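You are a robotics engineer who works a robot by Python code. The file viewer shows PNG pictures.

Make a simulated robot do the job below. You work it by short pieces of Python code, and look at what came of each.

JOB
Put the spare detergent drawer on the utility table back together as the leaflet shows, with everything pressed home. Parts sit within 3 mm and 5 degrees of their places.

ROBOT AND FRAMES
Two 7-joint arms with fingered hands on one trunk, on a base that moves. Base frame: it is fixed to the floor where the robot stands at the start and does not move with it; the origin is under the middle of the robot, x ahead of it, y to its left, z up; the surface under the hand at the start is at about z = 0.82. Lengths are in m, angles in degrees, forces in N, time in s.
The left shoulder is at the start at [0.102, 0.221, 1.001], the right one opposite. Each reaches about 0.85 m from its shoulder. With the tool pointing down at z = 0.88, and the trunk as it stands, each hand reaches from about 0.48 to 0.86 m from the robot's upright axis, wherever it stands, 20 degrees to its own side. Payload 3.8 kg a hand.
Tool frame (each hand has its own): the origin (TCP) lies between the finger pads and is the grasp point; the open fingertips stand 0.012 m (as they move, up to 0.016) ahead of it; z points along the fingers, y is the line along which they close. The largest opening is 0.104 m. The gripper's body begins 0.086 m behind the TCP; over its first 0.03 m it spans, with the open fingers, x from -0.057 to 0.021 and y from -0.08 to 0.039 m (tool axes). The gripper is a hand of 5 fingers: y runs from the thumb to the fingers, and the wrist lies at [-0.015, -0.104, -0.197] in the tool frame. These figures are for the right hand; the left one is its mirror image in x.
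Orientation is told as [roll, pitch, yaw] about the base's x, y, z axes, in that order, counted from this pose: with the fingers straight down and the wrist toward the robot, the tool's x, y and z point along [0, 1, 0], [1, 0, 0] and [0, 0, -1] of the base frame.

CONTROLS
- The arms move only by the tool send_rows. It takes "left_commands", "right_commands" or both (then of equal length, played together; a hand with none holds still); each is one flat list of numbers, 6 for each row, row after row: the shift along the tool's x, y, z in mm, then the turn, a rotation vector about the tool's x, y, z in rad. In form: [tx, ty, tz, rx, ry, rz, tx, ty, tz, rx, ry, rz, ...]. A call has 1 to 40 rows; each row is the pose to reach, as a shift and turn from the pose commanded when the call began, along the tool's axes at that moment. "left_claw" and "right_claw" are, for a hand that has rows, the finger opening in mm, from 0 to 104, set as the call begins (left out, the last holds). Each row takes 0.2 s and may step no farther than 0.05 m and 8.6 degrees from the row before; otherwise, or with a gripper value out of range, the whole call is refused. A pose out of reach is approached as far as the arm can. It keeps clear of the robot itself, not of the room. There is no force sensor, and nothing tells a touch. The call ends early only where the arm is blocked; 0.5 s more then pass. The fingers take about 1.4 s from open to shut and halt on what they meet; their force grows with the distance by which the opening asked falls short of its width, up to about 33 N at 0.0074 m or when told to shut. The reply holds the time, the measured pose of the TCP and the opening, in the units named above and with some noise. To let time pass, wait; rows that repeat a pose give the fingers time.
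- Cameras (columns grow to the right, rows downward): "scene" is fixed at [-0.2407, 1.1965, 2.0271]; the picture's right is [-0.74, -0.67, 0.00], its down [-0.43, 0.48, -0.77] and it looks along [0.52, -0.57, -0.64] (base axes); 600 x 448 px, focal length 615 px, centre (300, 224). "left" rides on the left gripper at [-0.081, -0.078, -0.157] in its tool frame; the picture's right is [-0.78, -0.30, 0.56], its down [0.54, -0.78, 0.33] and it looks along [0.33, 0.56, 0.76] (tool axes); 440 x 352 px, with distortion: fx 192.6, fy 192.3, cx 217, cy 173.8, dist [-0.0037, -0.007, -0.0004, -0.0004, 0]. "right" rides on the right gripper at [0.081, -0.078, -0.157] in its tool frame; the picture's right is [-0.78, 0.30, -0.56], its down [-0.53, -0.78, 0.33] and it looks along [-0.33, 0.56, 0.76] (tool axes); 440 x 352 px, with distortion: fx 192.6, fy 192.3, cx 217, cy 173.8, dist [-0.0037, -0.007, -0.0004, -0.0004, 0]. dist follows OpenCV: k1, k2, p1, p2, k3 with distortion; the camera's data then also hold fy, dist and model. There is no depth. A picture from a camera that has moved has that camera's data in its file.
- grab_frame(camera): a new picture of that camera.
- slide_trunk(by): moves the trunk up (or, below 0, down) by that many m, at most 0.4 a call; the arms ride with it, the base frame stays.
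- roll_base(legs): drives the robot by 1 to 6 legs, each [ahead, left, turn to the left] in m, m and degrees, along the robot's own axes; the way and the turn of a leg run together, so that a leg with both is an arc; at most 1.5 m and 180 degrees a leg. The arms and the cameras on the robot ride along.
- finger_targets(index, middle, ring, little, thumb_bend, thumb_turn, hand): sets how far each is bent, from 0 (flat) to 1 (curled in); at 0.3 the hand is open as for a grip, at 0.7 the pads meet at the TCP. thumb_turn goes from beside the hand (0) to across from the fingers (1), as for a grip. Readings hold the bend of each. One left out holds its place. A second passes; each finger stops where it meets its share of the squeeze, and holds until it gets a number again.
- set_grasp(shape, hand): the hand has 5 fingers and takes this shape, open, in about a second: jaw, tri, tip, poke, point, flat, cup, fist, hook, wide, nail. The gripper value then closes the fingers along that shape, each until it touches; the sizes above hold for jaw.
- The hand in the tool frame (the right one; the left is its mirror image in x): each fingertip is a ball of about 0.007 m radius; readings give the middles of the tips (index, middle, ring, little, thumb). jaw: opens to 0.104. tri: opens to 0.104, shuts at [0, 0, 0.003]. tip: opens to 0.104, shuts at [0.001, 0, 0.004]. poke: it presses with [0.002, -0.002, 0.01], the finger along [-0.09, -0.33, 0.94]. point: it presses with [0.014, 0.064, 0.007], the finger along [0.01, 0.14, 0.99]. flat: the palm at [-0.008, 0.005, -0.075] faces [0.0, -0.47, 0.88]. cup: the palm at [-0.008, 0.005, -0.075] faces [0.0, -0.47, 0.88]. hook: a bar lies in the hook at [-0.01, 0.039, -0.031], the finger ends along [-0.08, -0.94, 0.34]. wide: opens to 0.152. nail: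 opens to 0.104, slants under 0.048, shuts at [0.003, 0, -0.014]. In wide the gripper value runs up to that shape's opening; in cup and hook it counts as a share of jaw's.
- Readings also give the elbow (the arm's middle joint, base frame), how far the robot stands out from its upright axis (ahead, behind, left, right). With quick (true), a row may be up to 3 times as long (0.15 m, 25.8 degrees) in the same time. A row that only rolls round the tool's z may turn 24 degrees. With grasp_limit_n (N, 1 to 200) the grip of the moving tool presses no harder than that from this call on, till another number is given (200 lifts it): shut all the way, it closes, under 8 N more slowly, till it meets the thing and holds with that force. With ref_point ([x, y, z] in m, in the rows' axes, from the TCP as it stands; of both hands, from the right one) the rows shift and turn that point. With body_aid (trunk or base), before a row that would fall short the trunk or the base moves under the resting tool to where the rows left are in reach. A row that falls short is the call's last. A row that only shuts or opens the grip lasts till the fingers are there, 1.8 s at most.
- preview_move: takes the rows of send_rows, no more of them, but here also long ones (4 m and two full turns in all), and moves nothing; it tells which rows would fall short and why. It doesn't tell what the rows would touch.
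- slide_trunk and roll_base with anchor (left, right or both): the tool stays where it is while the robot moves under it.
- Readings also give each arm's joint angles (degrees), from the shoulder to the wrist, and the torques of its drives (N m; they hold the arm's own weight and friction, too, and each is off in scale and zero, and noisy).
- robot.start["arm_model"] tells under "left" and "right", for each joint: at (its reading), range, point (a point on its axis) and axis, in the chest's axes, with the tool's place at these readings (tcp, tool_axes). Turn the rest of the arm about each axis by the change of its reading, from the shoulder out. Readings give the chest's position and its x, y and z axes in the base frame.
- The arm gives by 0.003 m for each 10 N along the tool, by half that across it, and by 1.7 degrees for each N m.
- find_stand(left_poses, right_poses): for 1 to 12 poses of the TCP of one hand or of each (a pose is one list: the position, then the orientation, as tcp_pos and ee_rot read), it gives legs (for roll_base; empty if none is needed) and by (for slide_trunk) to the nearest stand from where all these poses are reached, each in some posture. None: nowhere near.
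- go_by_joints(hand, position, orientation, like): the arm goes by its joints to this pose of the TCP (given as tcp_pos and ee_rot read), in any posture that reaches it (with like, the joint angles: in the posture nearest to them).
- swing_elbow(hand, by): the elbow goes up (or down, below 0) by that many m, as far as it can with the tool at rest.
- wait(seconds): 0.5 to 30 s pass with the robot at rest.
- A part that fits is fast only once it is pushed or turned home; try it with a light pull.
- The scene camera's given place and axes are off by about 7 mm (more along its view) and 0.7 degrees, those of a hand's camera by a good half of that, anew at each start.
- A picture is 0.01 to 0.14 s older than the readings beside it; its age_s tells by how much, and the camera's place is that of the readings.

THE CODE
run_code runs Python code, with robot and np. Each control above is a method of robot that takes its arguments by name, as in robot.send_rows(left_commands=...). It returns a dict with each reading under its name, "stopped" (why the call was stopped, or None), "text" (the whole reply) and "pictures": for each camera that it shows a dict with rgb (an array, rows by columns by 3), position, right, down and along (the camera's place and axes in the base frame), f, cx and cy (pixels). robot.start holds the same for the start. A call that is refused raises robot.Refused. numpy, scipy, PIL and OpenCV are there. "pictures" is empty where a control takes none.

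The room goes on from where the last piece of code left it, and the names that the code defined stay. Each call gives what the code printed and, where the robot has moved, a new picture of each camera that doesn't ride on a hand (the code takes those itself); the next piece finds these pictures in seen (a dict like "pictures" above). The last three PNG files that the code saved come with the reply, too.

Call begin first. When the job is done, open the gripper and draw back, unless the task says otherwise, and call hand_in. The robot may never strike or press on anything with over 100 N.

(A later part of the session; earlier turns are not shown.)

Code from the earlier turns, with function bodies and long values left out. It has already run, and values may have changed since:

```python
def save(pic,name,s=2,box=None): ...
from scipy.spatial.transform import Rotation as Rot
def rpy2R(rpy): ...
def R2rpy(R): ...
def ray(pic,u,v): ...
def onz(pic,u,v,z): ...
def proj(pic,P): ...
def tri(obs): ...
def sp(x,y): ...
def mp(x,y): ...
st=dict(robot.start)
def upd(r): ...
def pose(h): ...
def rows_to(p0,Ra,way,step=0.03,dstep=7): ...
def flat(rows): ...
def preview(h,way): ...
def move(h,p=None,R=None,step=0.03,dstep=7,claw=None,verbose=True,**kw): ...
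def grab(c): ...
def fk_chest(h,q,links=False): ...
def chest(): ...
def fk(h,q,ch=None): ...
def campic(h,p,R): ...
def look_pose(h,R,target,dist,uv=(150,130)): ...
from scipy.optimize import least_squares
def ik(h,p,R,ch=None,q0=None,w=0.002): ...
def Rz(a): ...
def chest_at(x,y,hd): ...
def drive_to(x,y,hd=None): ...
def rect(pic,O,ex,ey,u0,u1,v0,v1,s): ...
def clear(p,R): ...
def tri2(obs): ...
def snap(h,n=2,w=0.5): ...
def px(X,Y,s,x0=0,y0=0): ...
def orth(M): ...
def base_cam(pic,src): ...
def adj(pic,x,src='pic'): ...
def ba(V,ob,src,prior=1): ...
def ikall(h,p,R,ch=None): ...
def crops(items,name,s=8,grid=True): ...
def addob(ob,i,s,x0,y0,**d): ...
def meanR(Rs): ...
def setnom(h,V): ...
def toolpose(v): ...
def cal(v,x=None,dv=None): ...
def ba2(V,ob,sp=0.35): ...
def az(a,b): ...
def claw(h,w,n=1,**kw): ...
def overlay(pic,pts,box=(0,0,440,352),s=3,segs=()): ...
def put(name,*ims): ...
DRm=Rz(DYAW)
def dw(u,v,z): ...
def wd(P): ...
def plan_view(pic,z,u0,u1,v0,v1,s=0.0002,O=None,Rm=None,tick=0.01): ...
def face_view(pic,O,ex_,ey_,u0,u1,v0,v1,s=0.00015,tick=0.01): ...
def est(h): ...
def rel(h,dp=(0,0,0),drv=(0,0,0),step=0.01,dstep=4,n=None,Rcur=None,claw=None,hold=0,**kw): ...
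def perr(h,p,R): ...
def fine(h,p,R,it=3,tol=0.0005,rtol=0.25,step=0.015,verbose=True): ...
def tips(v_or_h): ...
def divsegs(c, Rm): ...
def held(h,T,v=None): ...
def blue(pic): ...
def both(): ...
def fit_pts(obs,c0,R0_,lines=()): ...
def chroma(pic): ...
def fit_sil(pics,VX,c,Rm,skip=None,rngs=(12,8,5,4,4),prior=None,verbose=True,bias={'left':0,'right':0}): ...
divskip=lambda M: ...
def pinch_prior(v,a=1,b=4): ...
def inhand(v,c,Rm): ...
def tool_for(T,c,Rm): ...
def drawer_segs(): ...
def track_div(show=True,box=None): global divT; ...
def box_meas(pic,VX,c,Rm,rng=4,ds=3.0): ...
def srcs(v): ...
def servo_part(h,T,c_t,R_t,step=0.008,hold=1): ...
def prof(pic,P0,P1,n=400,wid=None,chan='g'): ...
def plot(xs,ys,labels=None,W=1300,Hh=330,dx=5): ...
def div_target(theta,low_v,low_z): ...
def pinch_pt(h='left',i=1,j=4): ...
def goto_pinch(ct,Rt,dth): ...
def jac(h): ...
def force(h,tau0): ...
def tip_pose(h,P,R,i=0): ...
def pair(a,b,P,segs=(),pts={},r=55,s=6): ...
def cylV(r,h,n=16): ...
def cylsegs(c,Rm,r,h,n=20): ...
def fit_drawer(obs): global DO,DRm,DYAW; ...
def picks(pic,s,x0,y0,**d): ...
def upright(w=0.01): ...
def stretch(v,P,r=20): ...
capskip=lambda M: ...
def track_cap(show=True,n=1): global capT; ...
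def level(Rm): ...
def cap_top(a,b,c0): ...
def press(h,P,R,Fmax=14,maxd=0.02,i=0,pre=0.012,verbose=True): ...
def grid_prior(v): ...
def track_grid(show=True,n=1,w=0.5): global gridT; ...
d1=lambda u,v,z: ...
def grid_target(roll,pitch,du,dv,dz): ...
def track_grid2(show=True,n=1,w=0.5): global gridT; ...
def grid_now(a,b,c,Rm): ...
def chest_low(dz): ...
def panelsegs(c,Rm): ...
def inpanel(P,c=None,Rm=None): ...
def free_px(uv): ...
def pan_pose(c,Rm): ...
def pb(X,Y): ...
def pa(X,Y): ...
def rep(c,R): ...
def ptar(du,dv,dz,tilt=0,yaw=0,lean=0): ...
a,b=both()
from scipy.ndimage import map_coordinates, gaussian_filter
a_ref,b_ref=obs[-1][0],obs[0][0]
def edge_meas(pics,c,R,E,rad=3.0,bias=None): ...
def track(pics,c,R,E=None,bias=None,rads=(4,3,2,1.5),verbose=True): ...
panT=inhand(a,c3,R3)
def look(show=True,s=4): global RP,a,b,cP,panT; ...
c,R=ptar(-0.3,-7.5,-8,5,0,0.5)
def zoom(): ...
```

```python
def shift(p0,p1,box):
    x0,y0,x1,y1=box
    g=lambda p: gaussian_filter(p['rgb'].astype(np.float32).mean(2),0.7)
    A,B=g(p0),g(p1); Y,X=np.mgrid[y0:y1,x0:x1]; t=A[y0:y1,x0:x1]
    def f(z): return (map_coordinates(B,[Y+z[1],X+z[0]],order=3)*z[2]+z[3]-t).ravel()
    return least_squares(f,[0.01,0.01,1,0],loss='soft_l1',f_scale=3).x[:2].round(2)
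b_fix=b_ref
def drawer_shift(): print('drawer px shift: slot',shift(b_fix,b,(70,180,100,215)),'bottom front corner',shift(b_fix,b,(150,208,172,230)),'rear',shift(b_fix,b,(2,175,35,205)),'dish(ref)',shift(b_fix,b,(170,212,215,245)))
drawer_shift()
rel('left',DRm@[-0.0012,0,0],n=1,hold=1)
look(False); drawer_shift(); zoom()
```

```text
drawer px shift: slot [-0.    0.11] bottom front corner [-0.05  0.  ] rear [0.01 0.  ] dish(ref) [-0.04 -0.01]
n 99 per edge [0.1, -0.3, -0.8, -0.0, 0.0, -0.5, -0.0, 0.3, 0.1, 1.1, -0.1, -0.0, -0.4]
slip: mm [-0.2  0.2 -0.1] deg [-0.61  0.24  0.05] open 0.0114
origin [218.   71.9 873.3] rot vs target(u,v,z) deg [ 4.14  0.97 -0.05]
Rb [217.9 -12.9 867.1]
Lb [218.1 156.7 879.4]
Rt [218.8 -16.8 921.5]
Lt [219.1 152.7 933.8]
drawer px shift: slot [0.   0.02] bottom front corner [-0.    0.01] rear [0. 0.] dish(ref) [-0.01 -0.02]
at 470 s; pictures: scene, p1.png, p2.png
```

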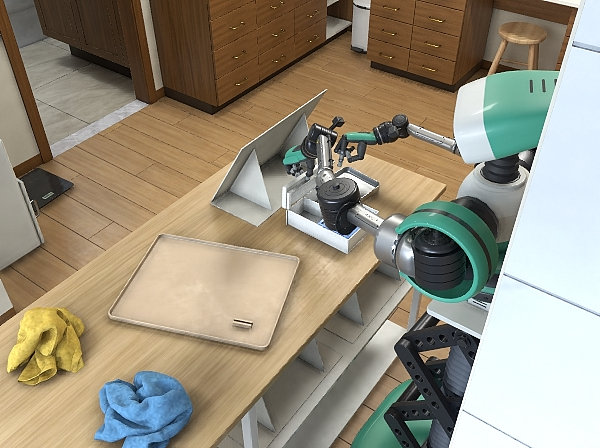

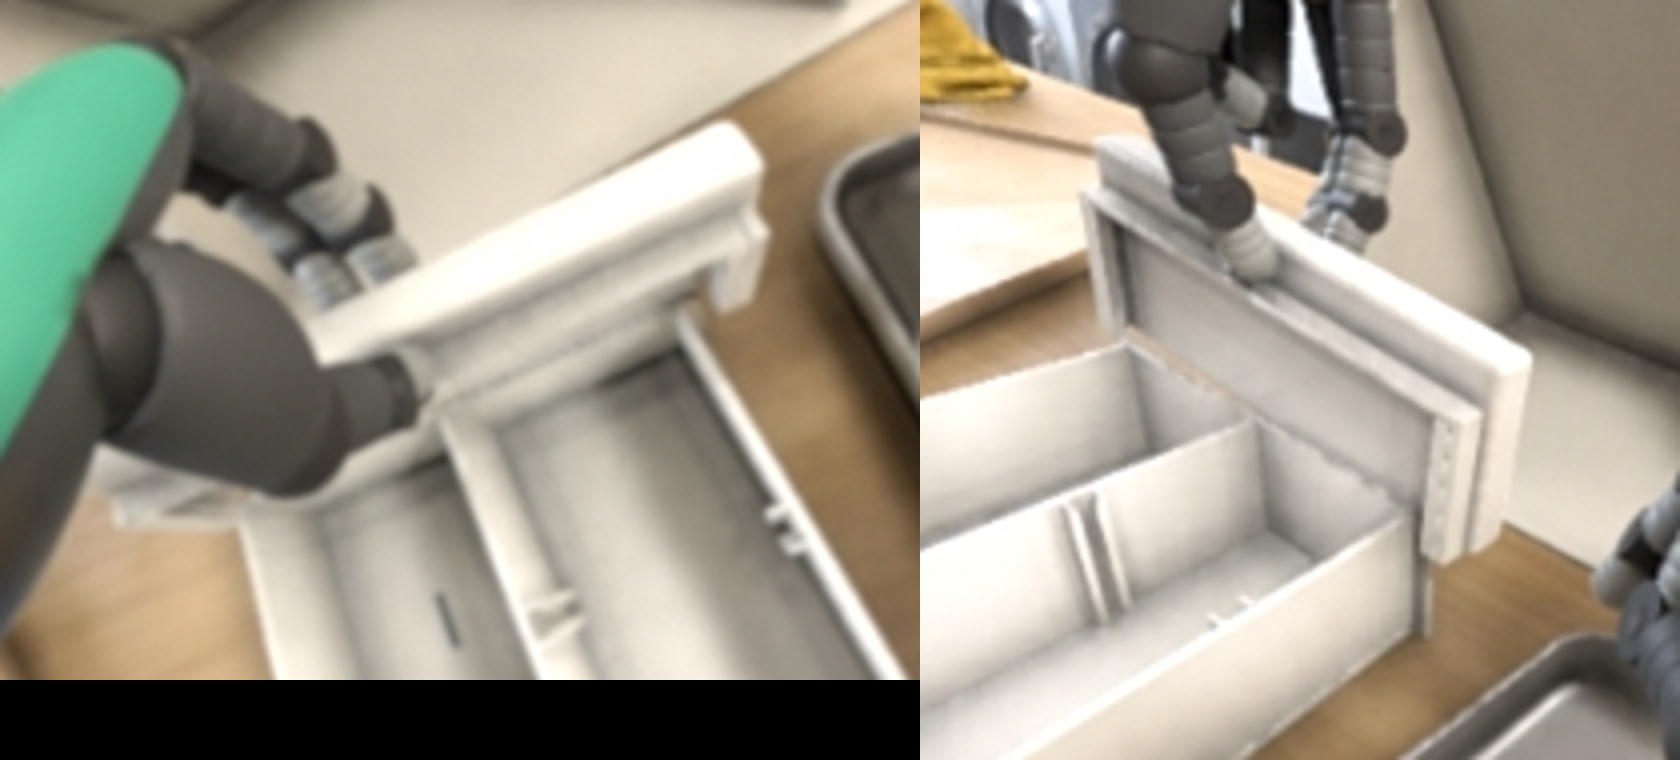

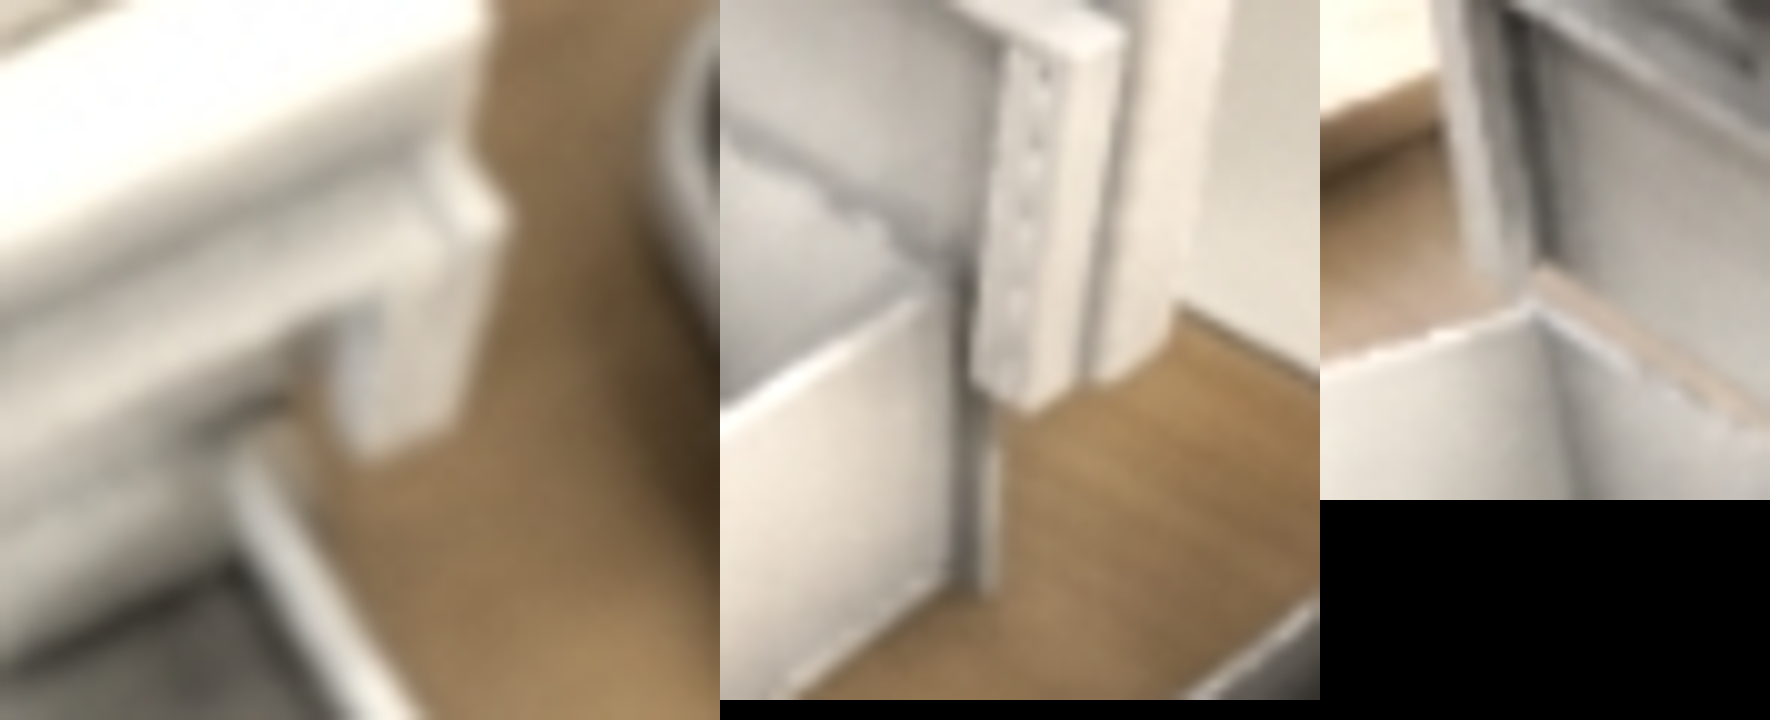

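```python
rel('left',DRm@[-0.0005,0,0.0008],drv=DRm@np.radians([0.5,0,0]),n=1)
rel('left',DRm@[0,0.0045,0],n=3,hold=1)
look(False); drawer_shift(); zoom()
```

```text
n 104 per edge [0.2, -0.2, -0.6, -0.0, 0.2, -0.4, -0.1, 0.2, 0.1, 1.1, -0.3, 0.0, -0.6]
slip: mm [ 1.6 -2.   0.1] deg [-1.03 -1.8   0.01] open 0.0112
origin [218.5  74.7 874.6] rot vs target(u,v,z) deg [ 3.47 -0.61  0.07]
Rb [218.7 -10.2 869.4]
Lb [218.4 159.5 879.7]
Rt [218.1 -13.5 923.8]
Lt [217.8 156.2 934.1]
drawer px shift: slot [-0.01  0.01] bottom front corner [-0.01 -0.01] rear [0.   0.01] dish(ref) [-0.07 -0.07]
at 472 s; pictures: scene, p1.png, p2.png
```

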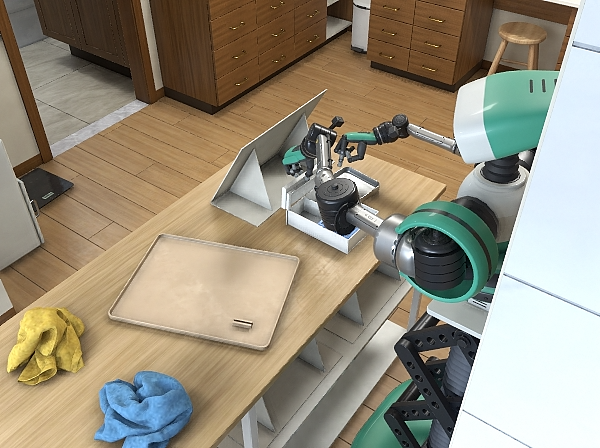

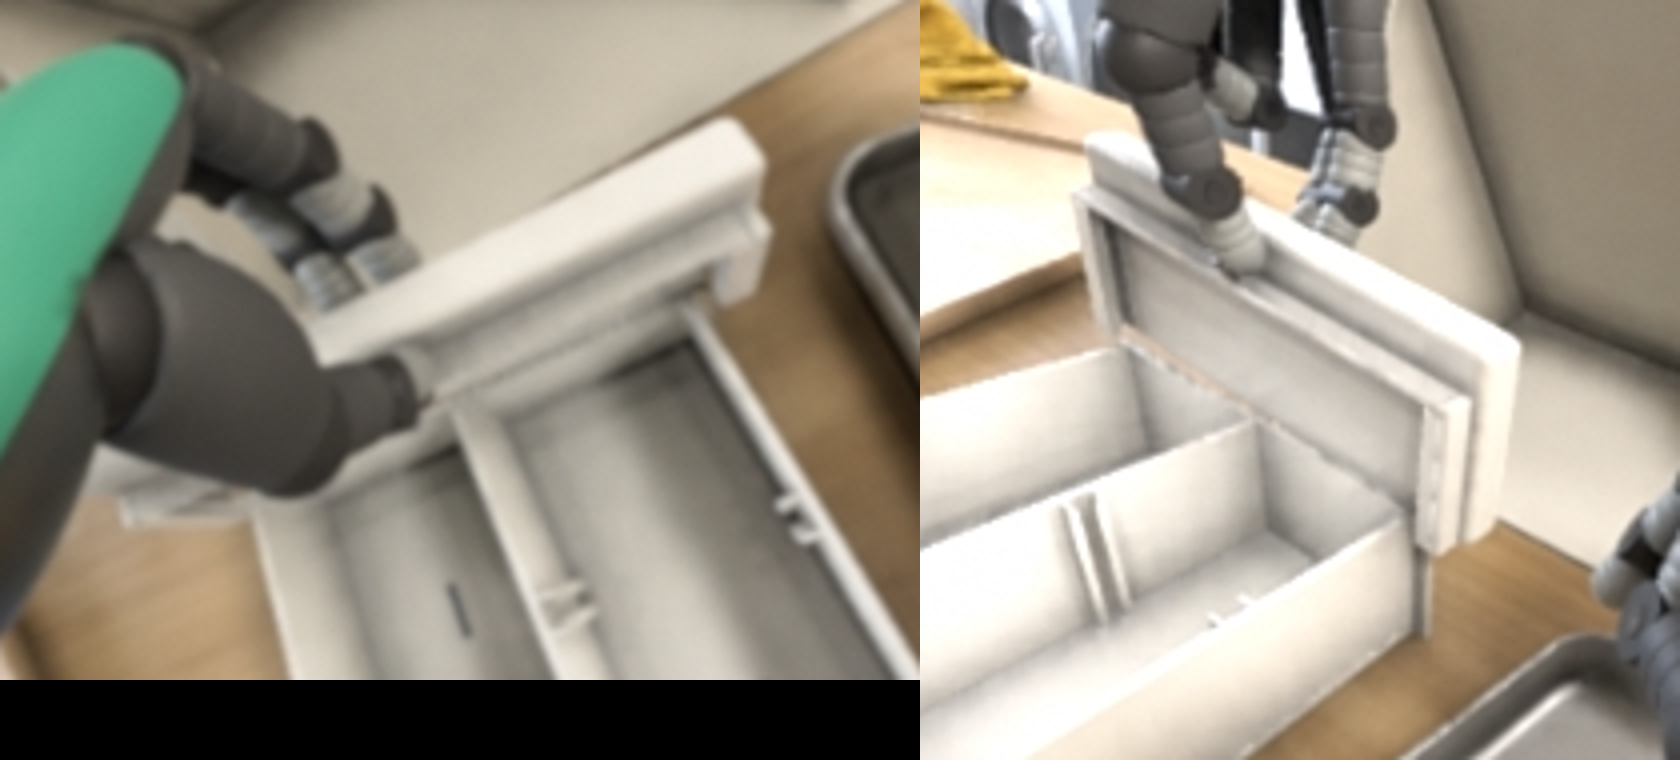

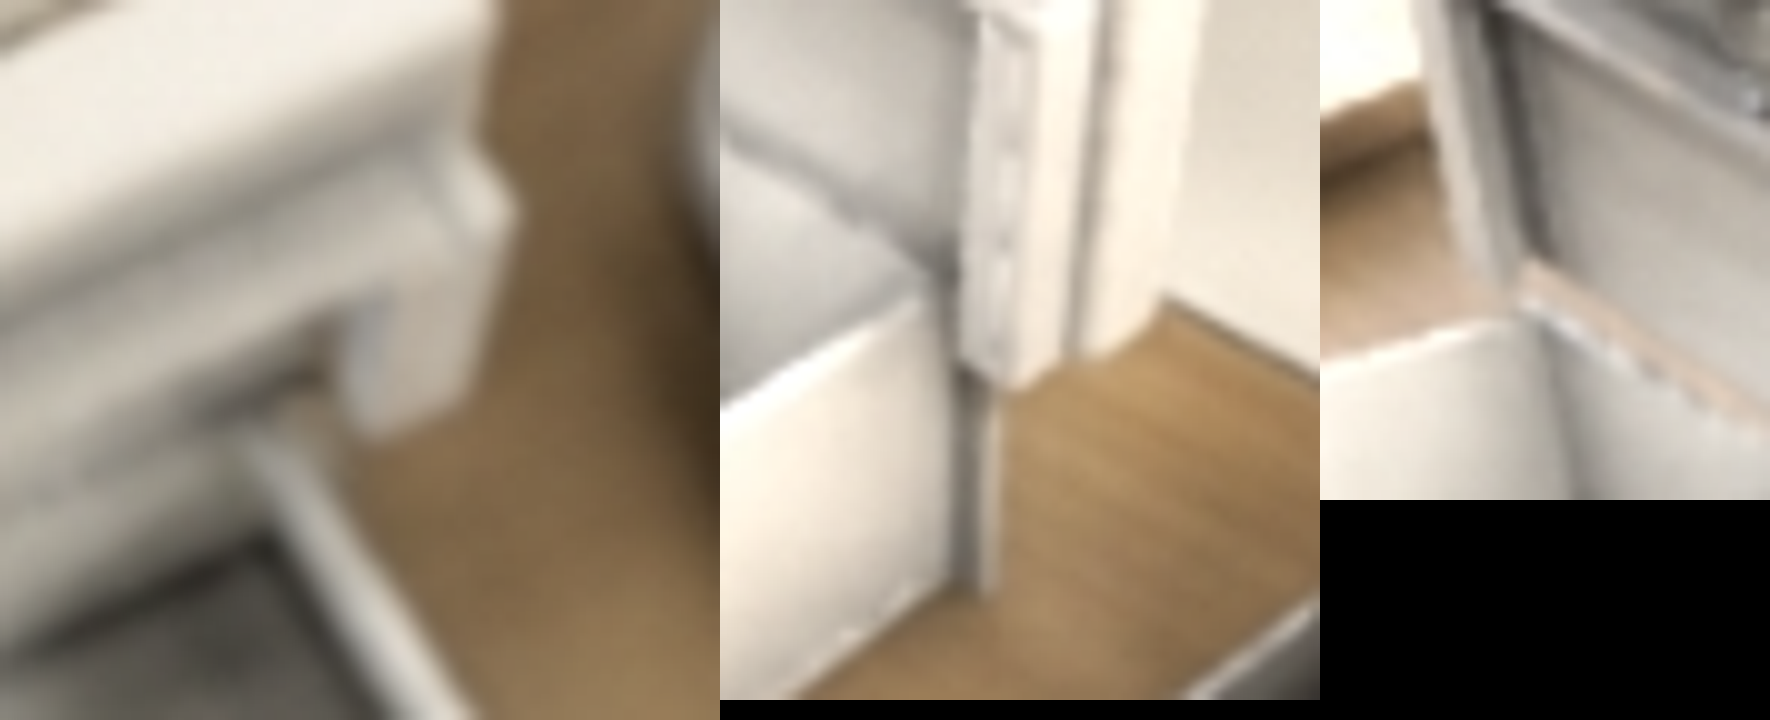

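```python
rel('left',DRm@[0.0008,0.002,0],drv=DRm@np.radians([1.5,0,0]),n=3,hold=1)
look(False); drawer_shift(); zoom()
```

```text
n 105 per edge [0.2, -0.3, -1.1, 0.0, 0.0, -0.1, -0.0, 0.0, 0.1, 0.5, -0.1, 0.0, -0.2]
slip: mm [-0.1  0.5  1.2] deg [ 0.56  0.21 -0.44] open 0.0114
origin [219.2  80.1 875. ] rot vs target(u,v,z) deg [ 5.69 -0.5  -0.28]
Rb [218.8  -4.5 866.6]
Lb [219.6 164.6 883.4]
Rt [218.3  -9.9 920.8]
Lt [219.1 159.2 937.7]
drawer px shift: slot [-0.01  0.02] bottom front corner [-0.    0.01] rear [-0.03  0.  ] dish(ref) [-0.02 -0.02]
at 473 s; pictures: scene, p1.png, p2.png
```

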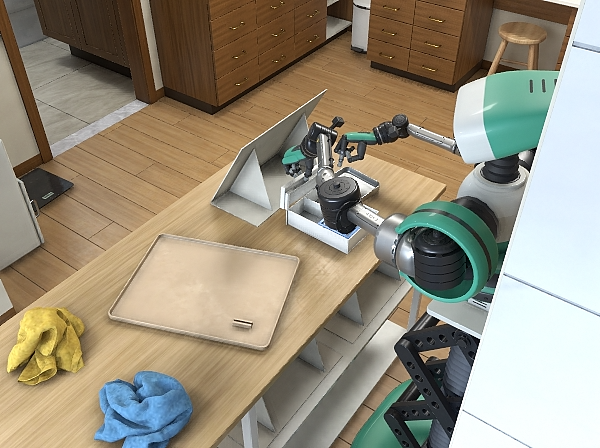

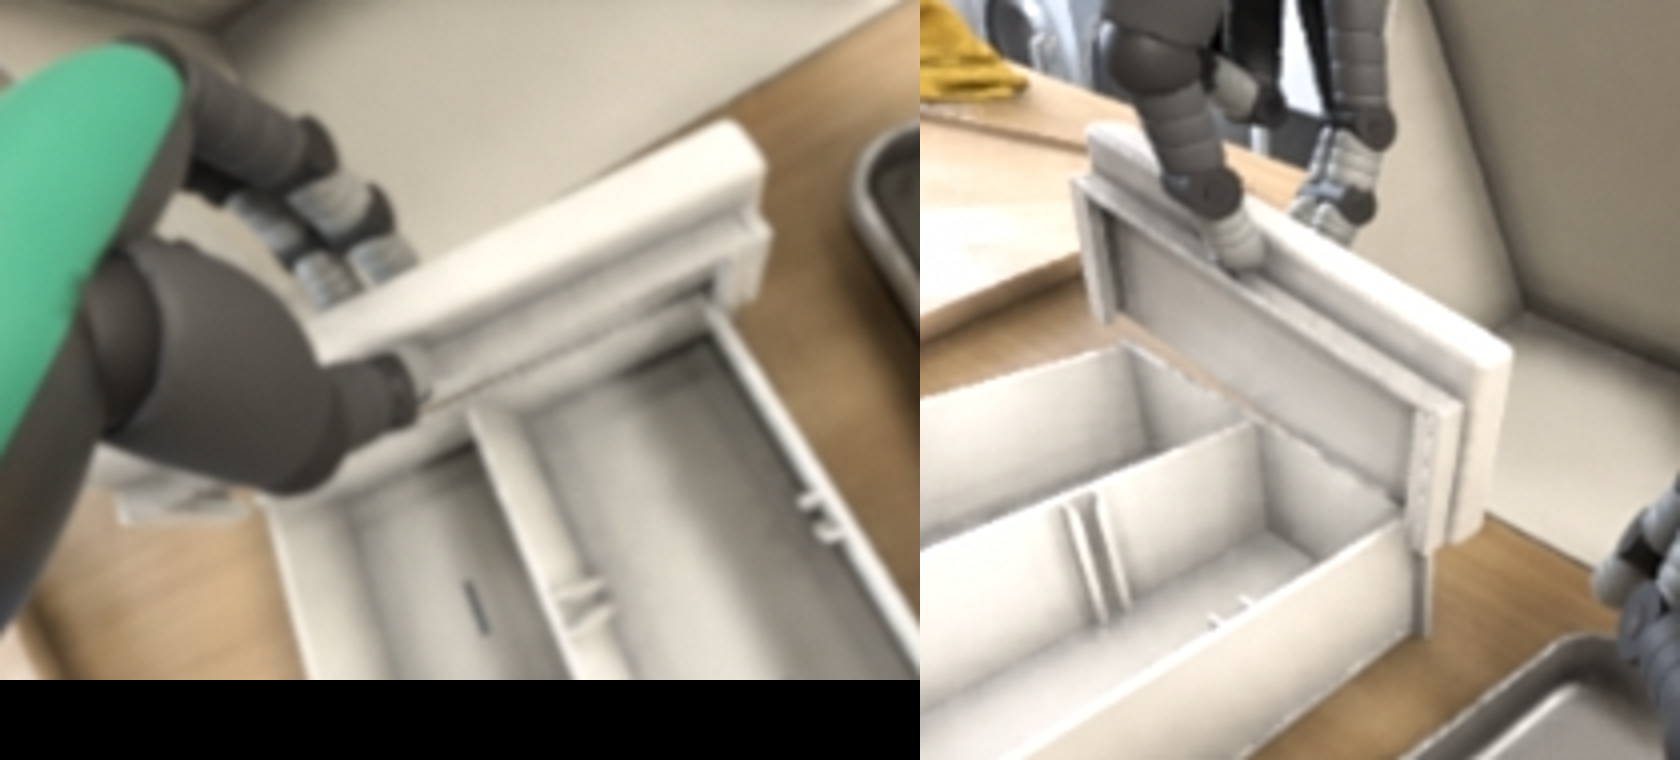

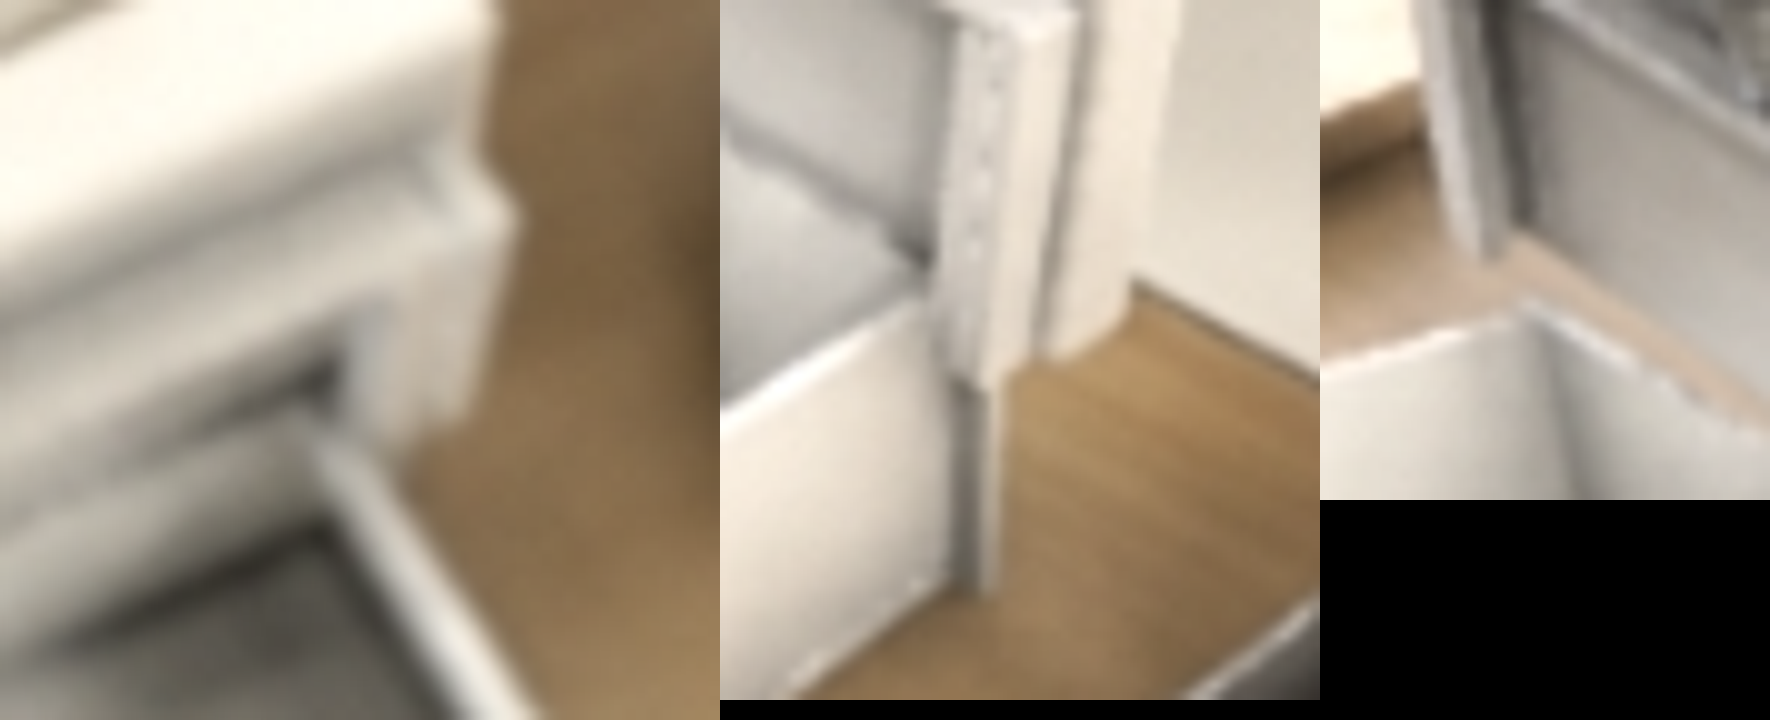

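```python
c,R=ptar(-1.1,1.2,-8.4,3.5,0.1,-0.3); rep(c,R)
servo_part('left',panT,c,R,step=0.002)
look(False); drawer_shift()
def zoom():
    put('p1.png',overlay(a,{},(130,130,360,300),4),overlay(b,{},(40,60,230,250),4))
    put('p2.png',overlay(a,{},(280,170,340,230),9),overlay(a,{},(150,230,220,290),9),overlay(b,{},(70,115,115,165),12))
zoom()
```

```text
origin [218.2  80.7 871.8] rot vs target(u,v,z) deg [ 3.5 -0.3  0.1]
Rb [218.4  -4.1 866.6]
Lb [218.1 165.6 877. ]
Rt [218.1  -7.4 921. ]
Lt [217.8 162.3 931.4]
n 104 per edge [0.3, -0.2, -0.5, -0.1, 0.1, -0.3, 0.0, 0.1, 0.1, 0.9, -0.2, 0.0, -0.4]
slip: mm [ 0.3 -0.7 -1.4] deg [-0.57 -0.11  0.09] open 0.0111
origin [218.5  80.1 871.2] rot vs target(u,v,z) deg [ 2.92 -0.62  0.12]
Rb [218.7  -4.8 866.9]
Lb [218.3 165.  875.5]
Rt [218.1  -7.6 921.3]
Lt [217.7 162.2 929.9]
drawer px shift: slot [0.01 0.03] bottom front corner [-0.25  0.01] rear [-0.   -0.02] dish(ref) [-0.05 -0.05]
at 475 s; pictures: scene, p1.png, p2.png
```

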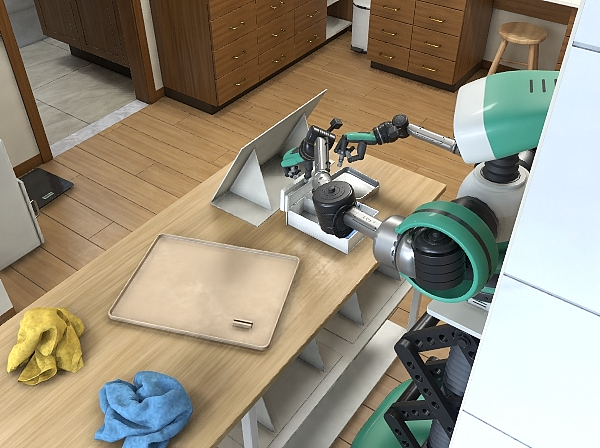

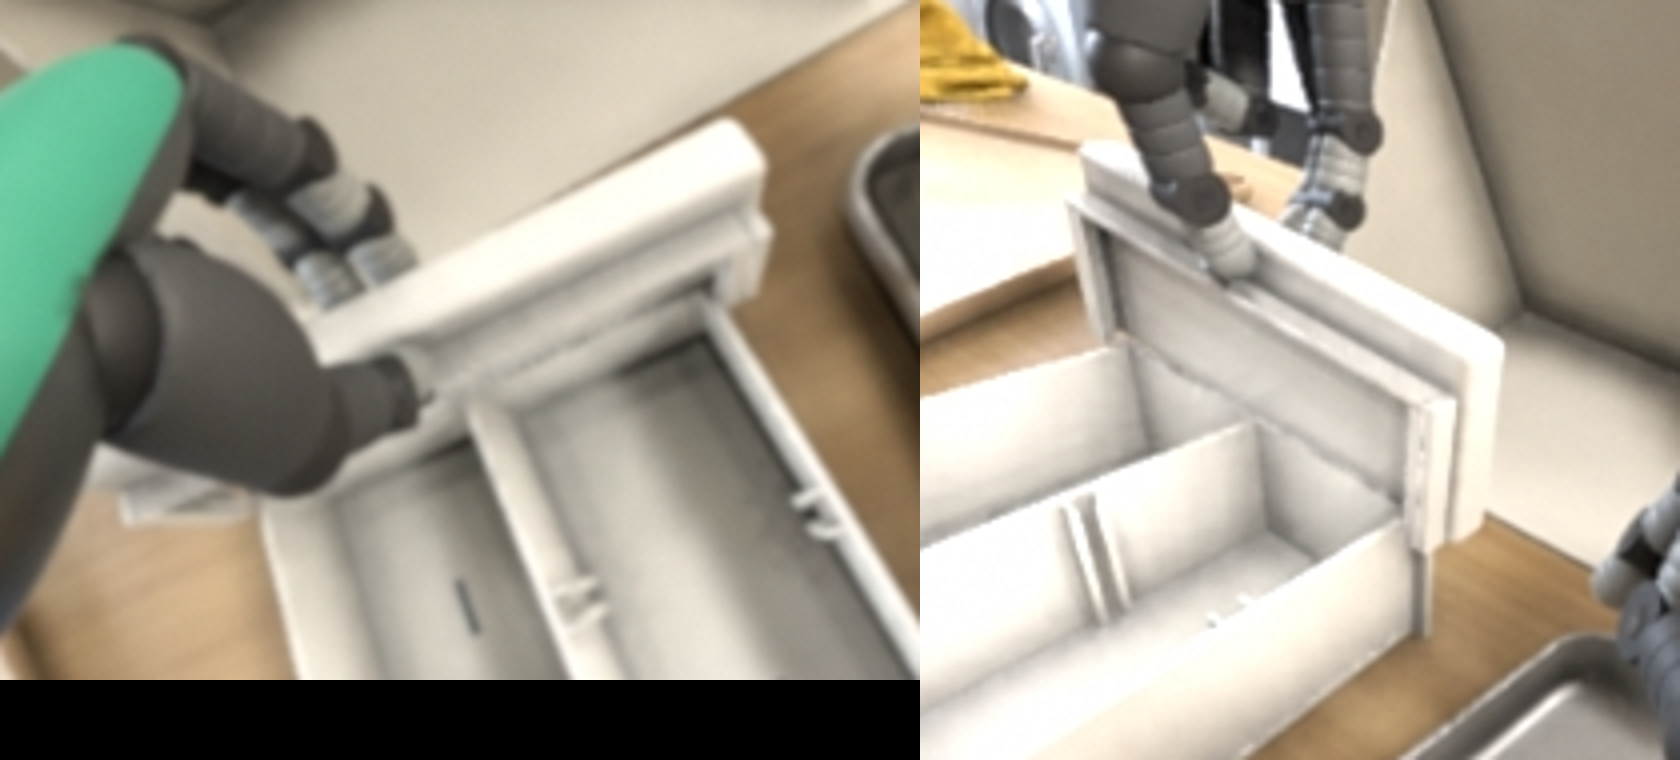

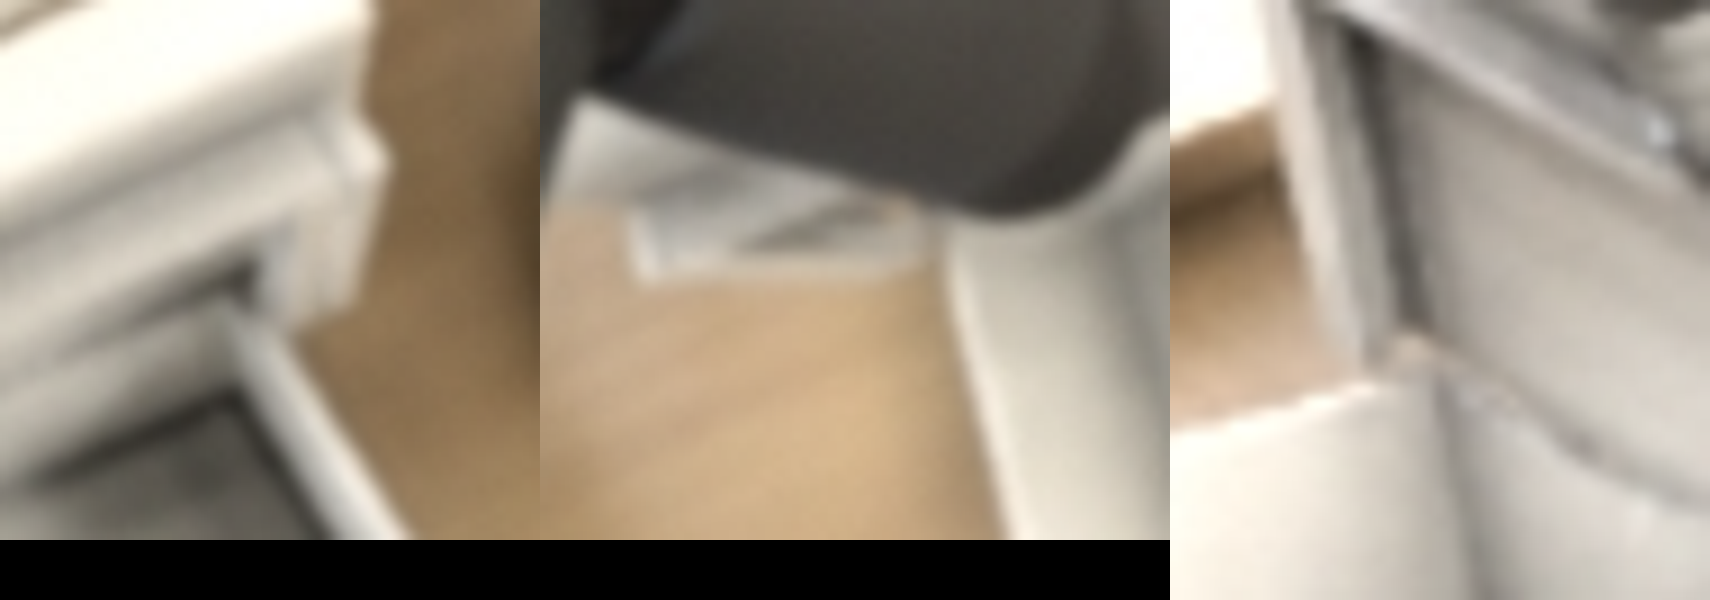

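```python
tau0=np.array(st['left_joint torques'])
c,R=ptar(-0.9,0.5,-9,0.3,0.1,-0.2)
p,Rc=est('left'); pt,Rt=tool_for(panT,c,R)
rel('left',pt-p,Rot.from_matrix(Rt@Rc.T).as_rotvec(),n=5,Rcur=Rc,hold=1)
print(force('left',tau0))
look(False); drawer_shift(); zoom()
```

```text
[-0.5  0.1  1. ]
n 104 per edge [0.2, -0.2, -0.5, -0.1, 0.1, -0.5, -0.0, 0.2, 0.1, 1.2, -0.3, 0.1, -0.6]
slip: mm [-0.5  0.3  0.4] deg [-0.19  0.16 -0.12] open 0.0127
origin [218.5  79.4 866.4] rot vs target(u,v,z) deg [ 0.02  0.14 -0.03]
Rb [218.5  -5.6 866.4]
Lb [218.6 164.4 866.4]
Rt [218.6  -5.6 920.9]
Lt [218.7 164.4 920.9]
drawer px shift: slot [-0.    0.02] bottom front corner [0.   0.01] rear [-0.01 -0.03] dish(ref) [-0.02 -0.03]
at 476 s; pictures: scene, p1.png, p2.png
```

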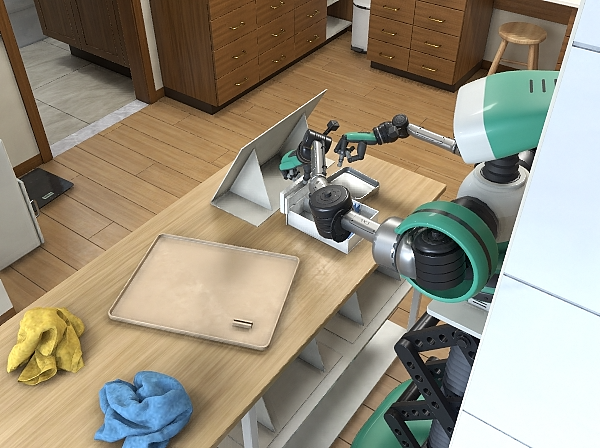

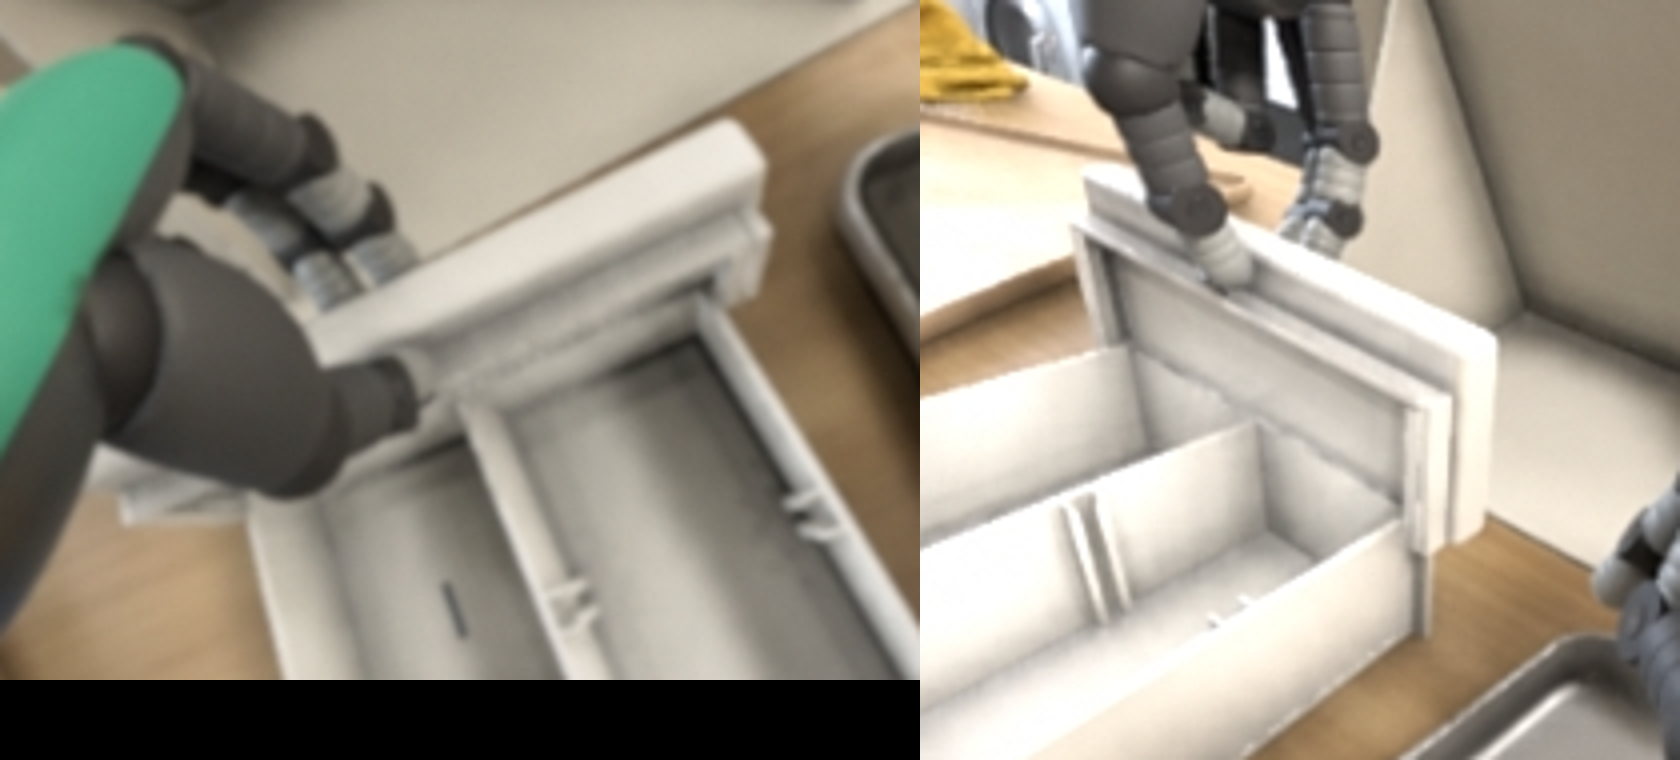

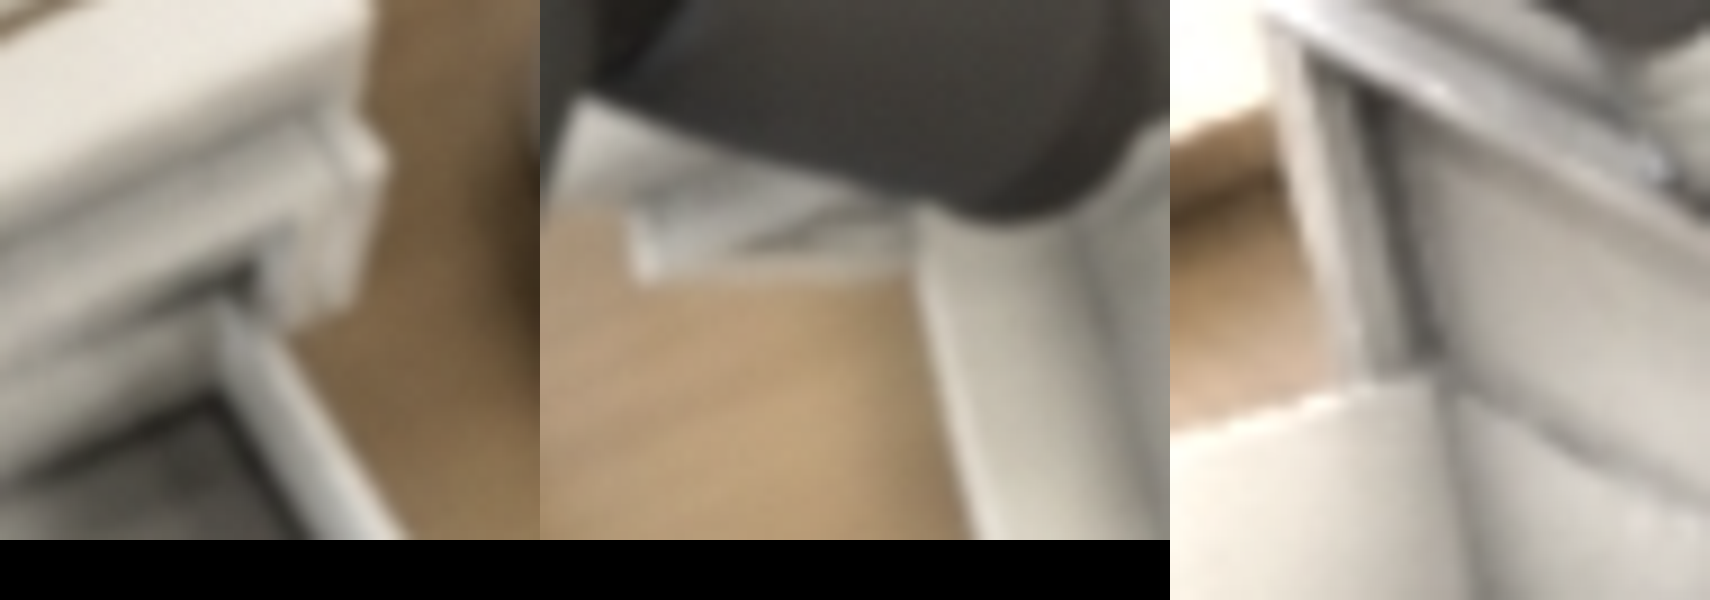

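```python
tau0=np.array(st['left_joint torques'])
rel('left',DRm@[0.0005,0,-0.015],step=0.004,hold=1); print(force('left',tau0))
look(False); drawer_shift()
if abs(wd(cP)[2]-0.8514)<0.003:
    rel('left',DRm@[0,0,-0.015],step=0.004,hold=1); print(force('left',tau0))
    look(False); drawer_shift()
zoom()
```

```text
[-0.2  0.  -0.1]
n 99 per edge [0.2, -0.4, -0.7, -0.2, 0.1, -0.6, 0.1, 0.6, 0.2, 1.4, -0.2, 0.0, -0.5]
slip: mm [-0.  -0.2 -1.7] deg [-0.2   0.36 -0.06] open 0.0112
origin [218.5  79.9 849.8] rot vs target(u,v,z) deg [-0.15  0.5  -0.06]
Rb [218.4  -5.1 850. ]
Lb [218.5 164.9 849.6]
Rt [218.9  -5.  904.5]
Lt [219.  165.  904.1]
drawer px shift: slot [-0.01  0.  ] bottom front corner [-0.16 -0.02] rear [0.01 0.01] dish(ref) [-0.02 -0.03]
[-1.   0.1 -0.3]
n 90 per edge [0.1, -0.3, -1.2, -0.1, -0.0, -0.1, 0.0, 0.5, 0.3, 0.8, -0.2, -1.1, -0.2]
slip: mm [0.1 0.5 1.2] deg [ 0.94 -0.17  0.08] open 0.0119
origin [218.   79.5 835.5] rot vs target(u,v,z) deg [ 0.79  0.33 -0.02]
Rb [217.9  -5.5 834.4]
Lb [218.  164.5 836.7]
Rt [218.3  -6.3 888.8]
Lt [218.3 163.7 891.2]
drawer px shift: slot [0.   0.02] bottom front corner [-0.02  0.02] rear [-0.   -0.01] dish(ref) [ 0.01 -0.04]
at 479 s; pictures: scene, p1.png, p2.png
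```

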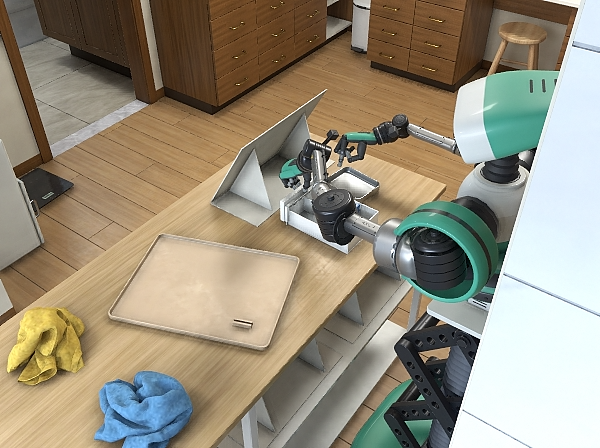

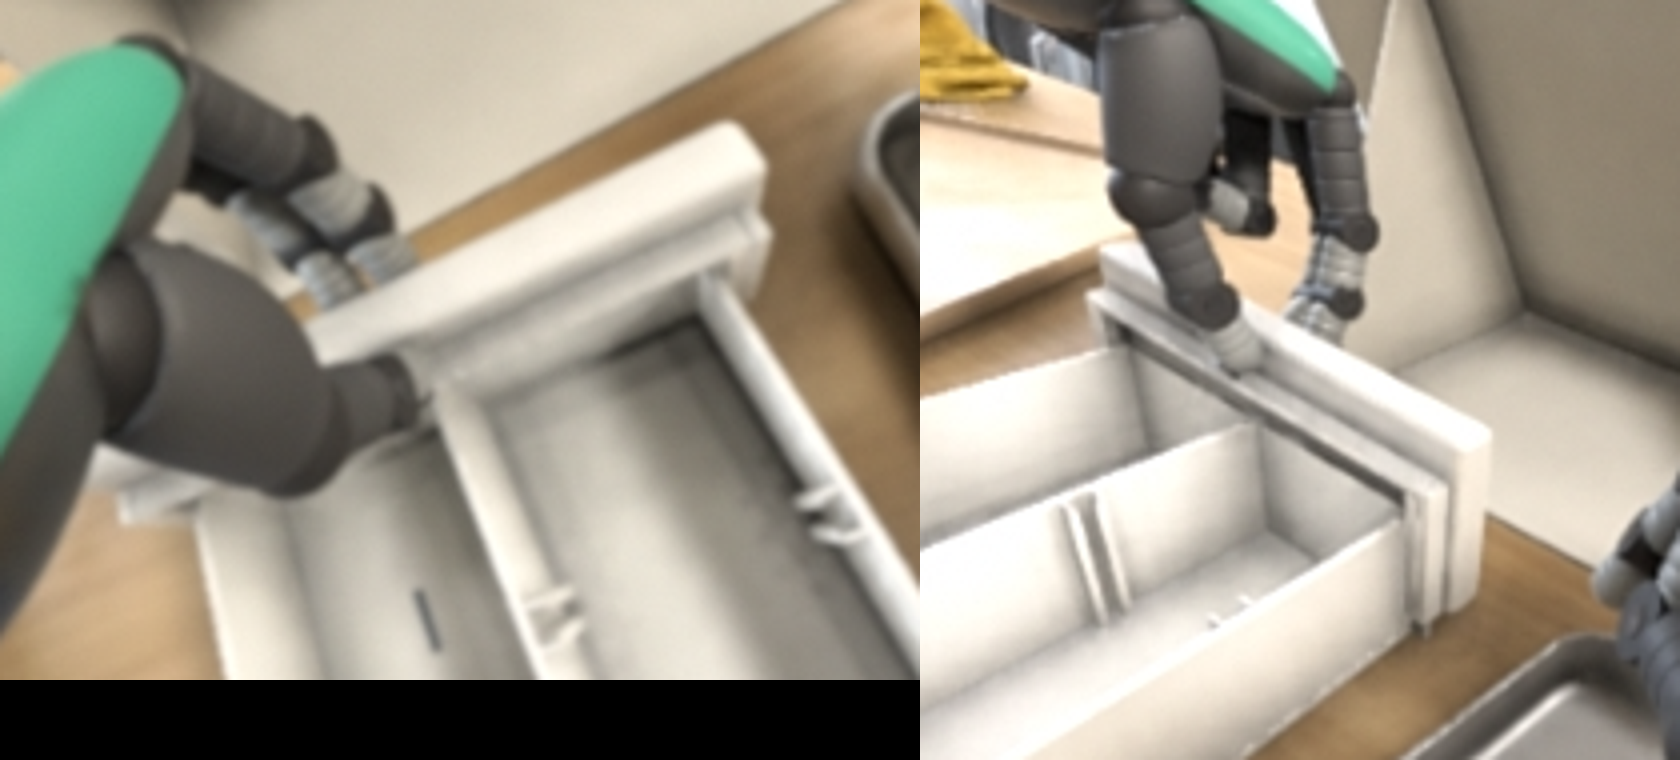

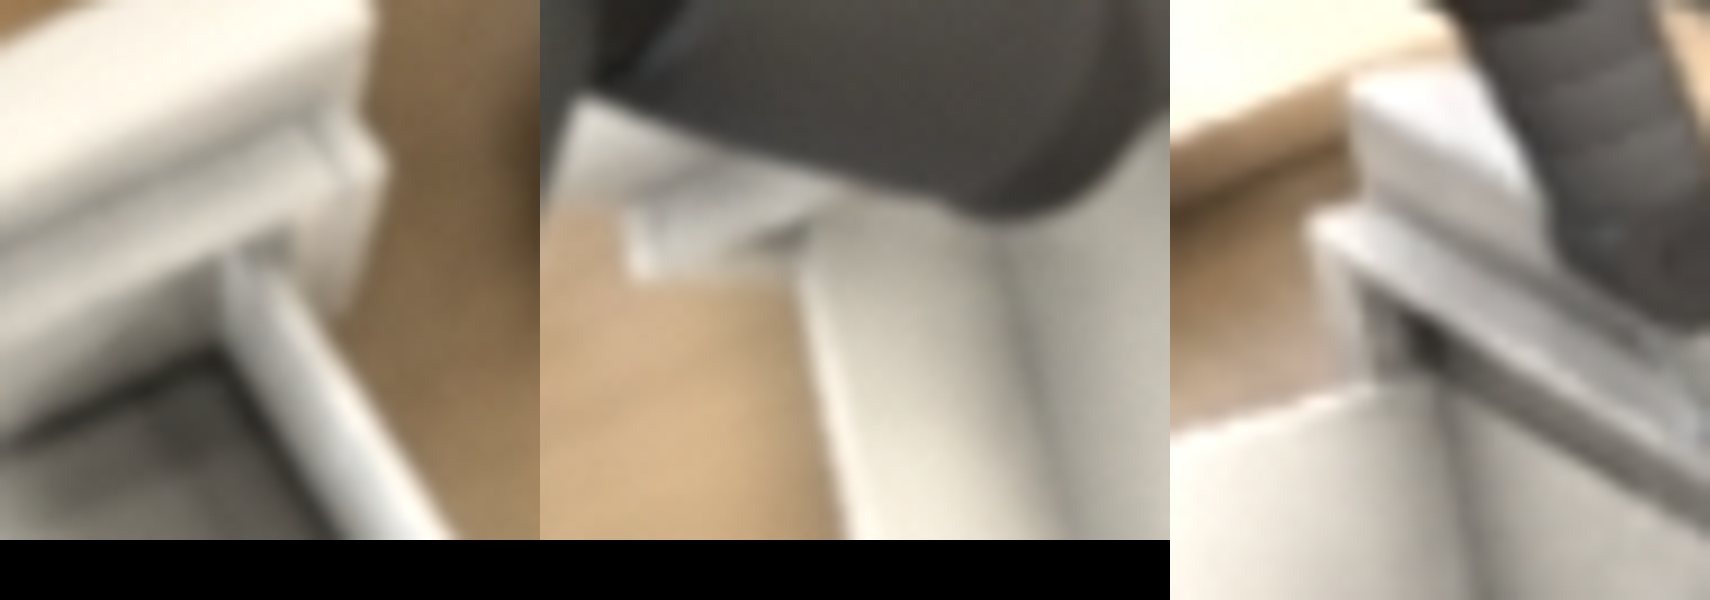

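```python
rel('left',DRm@[0.0005,0,-0.006],step=0.003,hold=1); tau0=np.array(st['left_joint torques'])
for i in range(7):
    rel('left',[0,0,-0.002],n=1,hold=1); F=force('left',tau0); print(i,pose('left')[0],F,st['left_opening'])
    if abs(F[2])>6: break
look(False); drawer_shift()
put('p1.png',overlay(a,{},(130,130,360,300),4),overlay(b,{},(40,60,230,250),4))
put('p2.png',overlay(b,{},(65,110,200,240),9))
```

```text
0 [0.7415 0.0943 0.8985] [ 0.5 -0.6 -0.5] 0.0126
1 [0.7418 0.0933 0.8955] [ 0.6 -0.7 -0.6] 0.0109
2 [0.74   0.0929 0.8936] [ 1.  -1.4 -1.2] 0.012
3 [0.7419 0.094  0.8923] [-0.4 -0.3 -0.2] 0.0104
4 [0.742  0.0948 0.8907] [ 0.5 -0.6 -2.3] 0.0119
5 [0.7417 0.0952 0.8906] [-1.   0.2 -4.2] 0.0114
6 [0.7403 0.0935 0.8891] [-1.3 -0.3 -6.1] 0.0113
n 86 per edge [0.2, -0.9, -1.1, -0.3, nan, 1.2, 0.1, 0.3, 0.3, 1.0, -0.3, nan, 0.3]
slip: mm [ 1.9 -1.4  0.5] deg [-1.92 -0.91 -0.93] open 0.0113
origin [220.9  78.4 820.8] rot vs target(u,v,z) deg [-1.19 -0.69 -0.93]
Rb [219.5  -6.5 822.5]
Lb [222.3 163.4 819. ]
Rt [218.8  -5.4 877. ]
Lt [221.6 164.5 873.5]
drawer px shift: slot [ 0.12 -0.01] bottom front corner [-0.17  0.24] rear [0.71 0.05] dish(ref) [ 0.3  -0.01]
at 487 s; pictures: scene, p1.png, p2.png
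```

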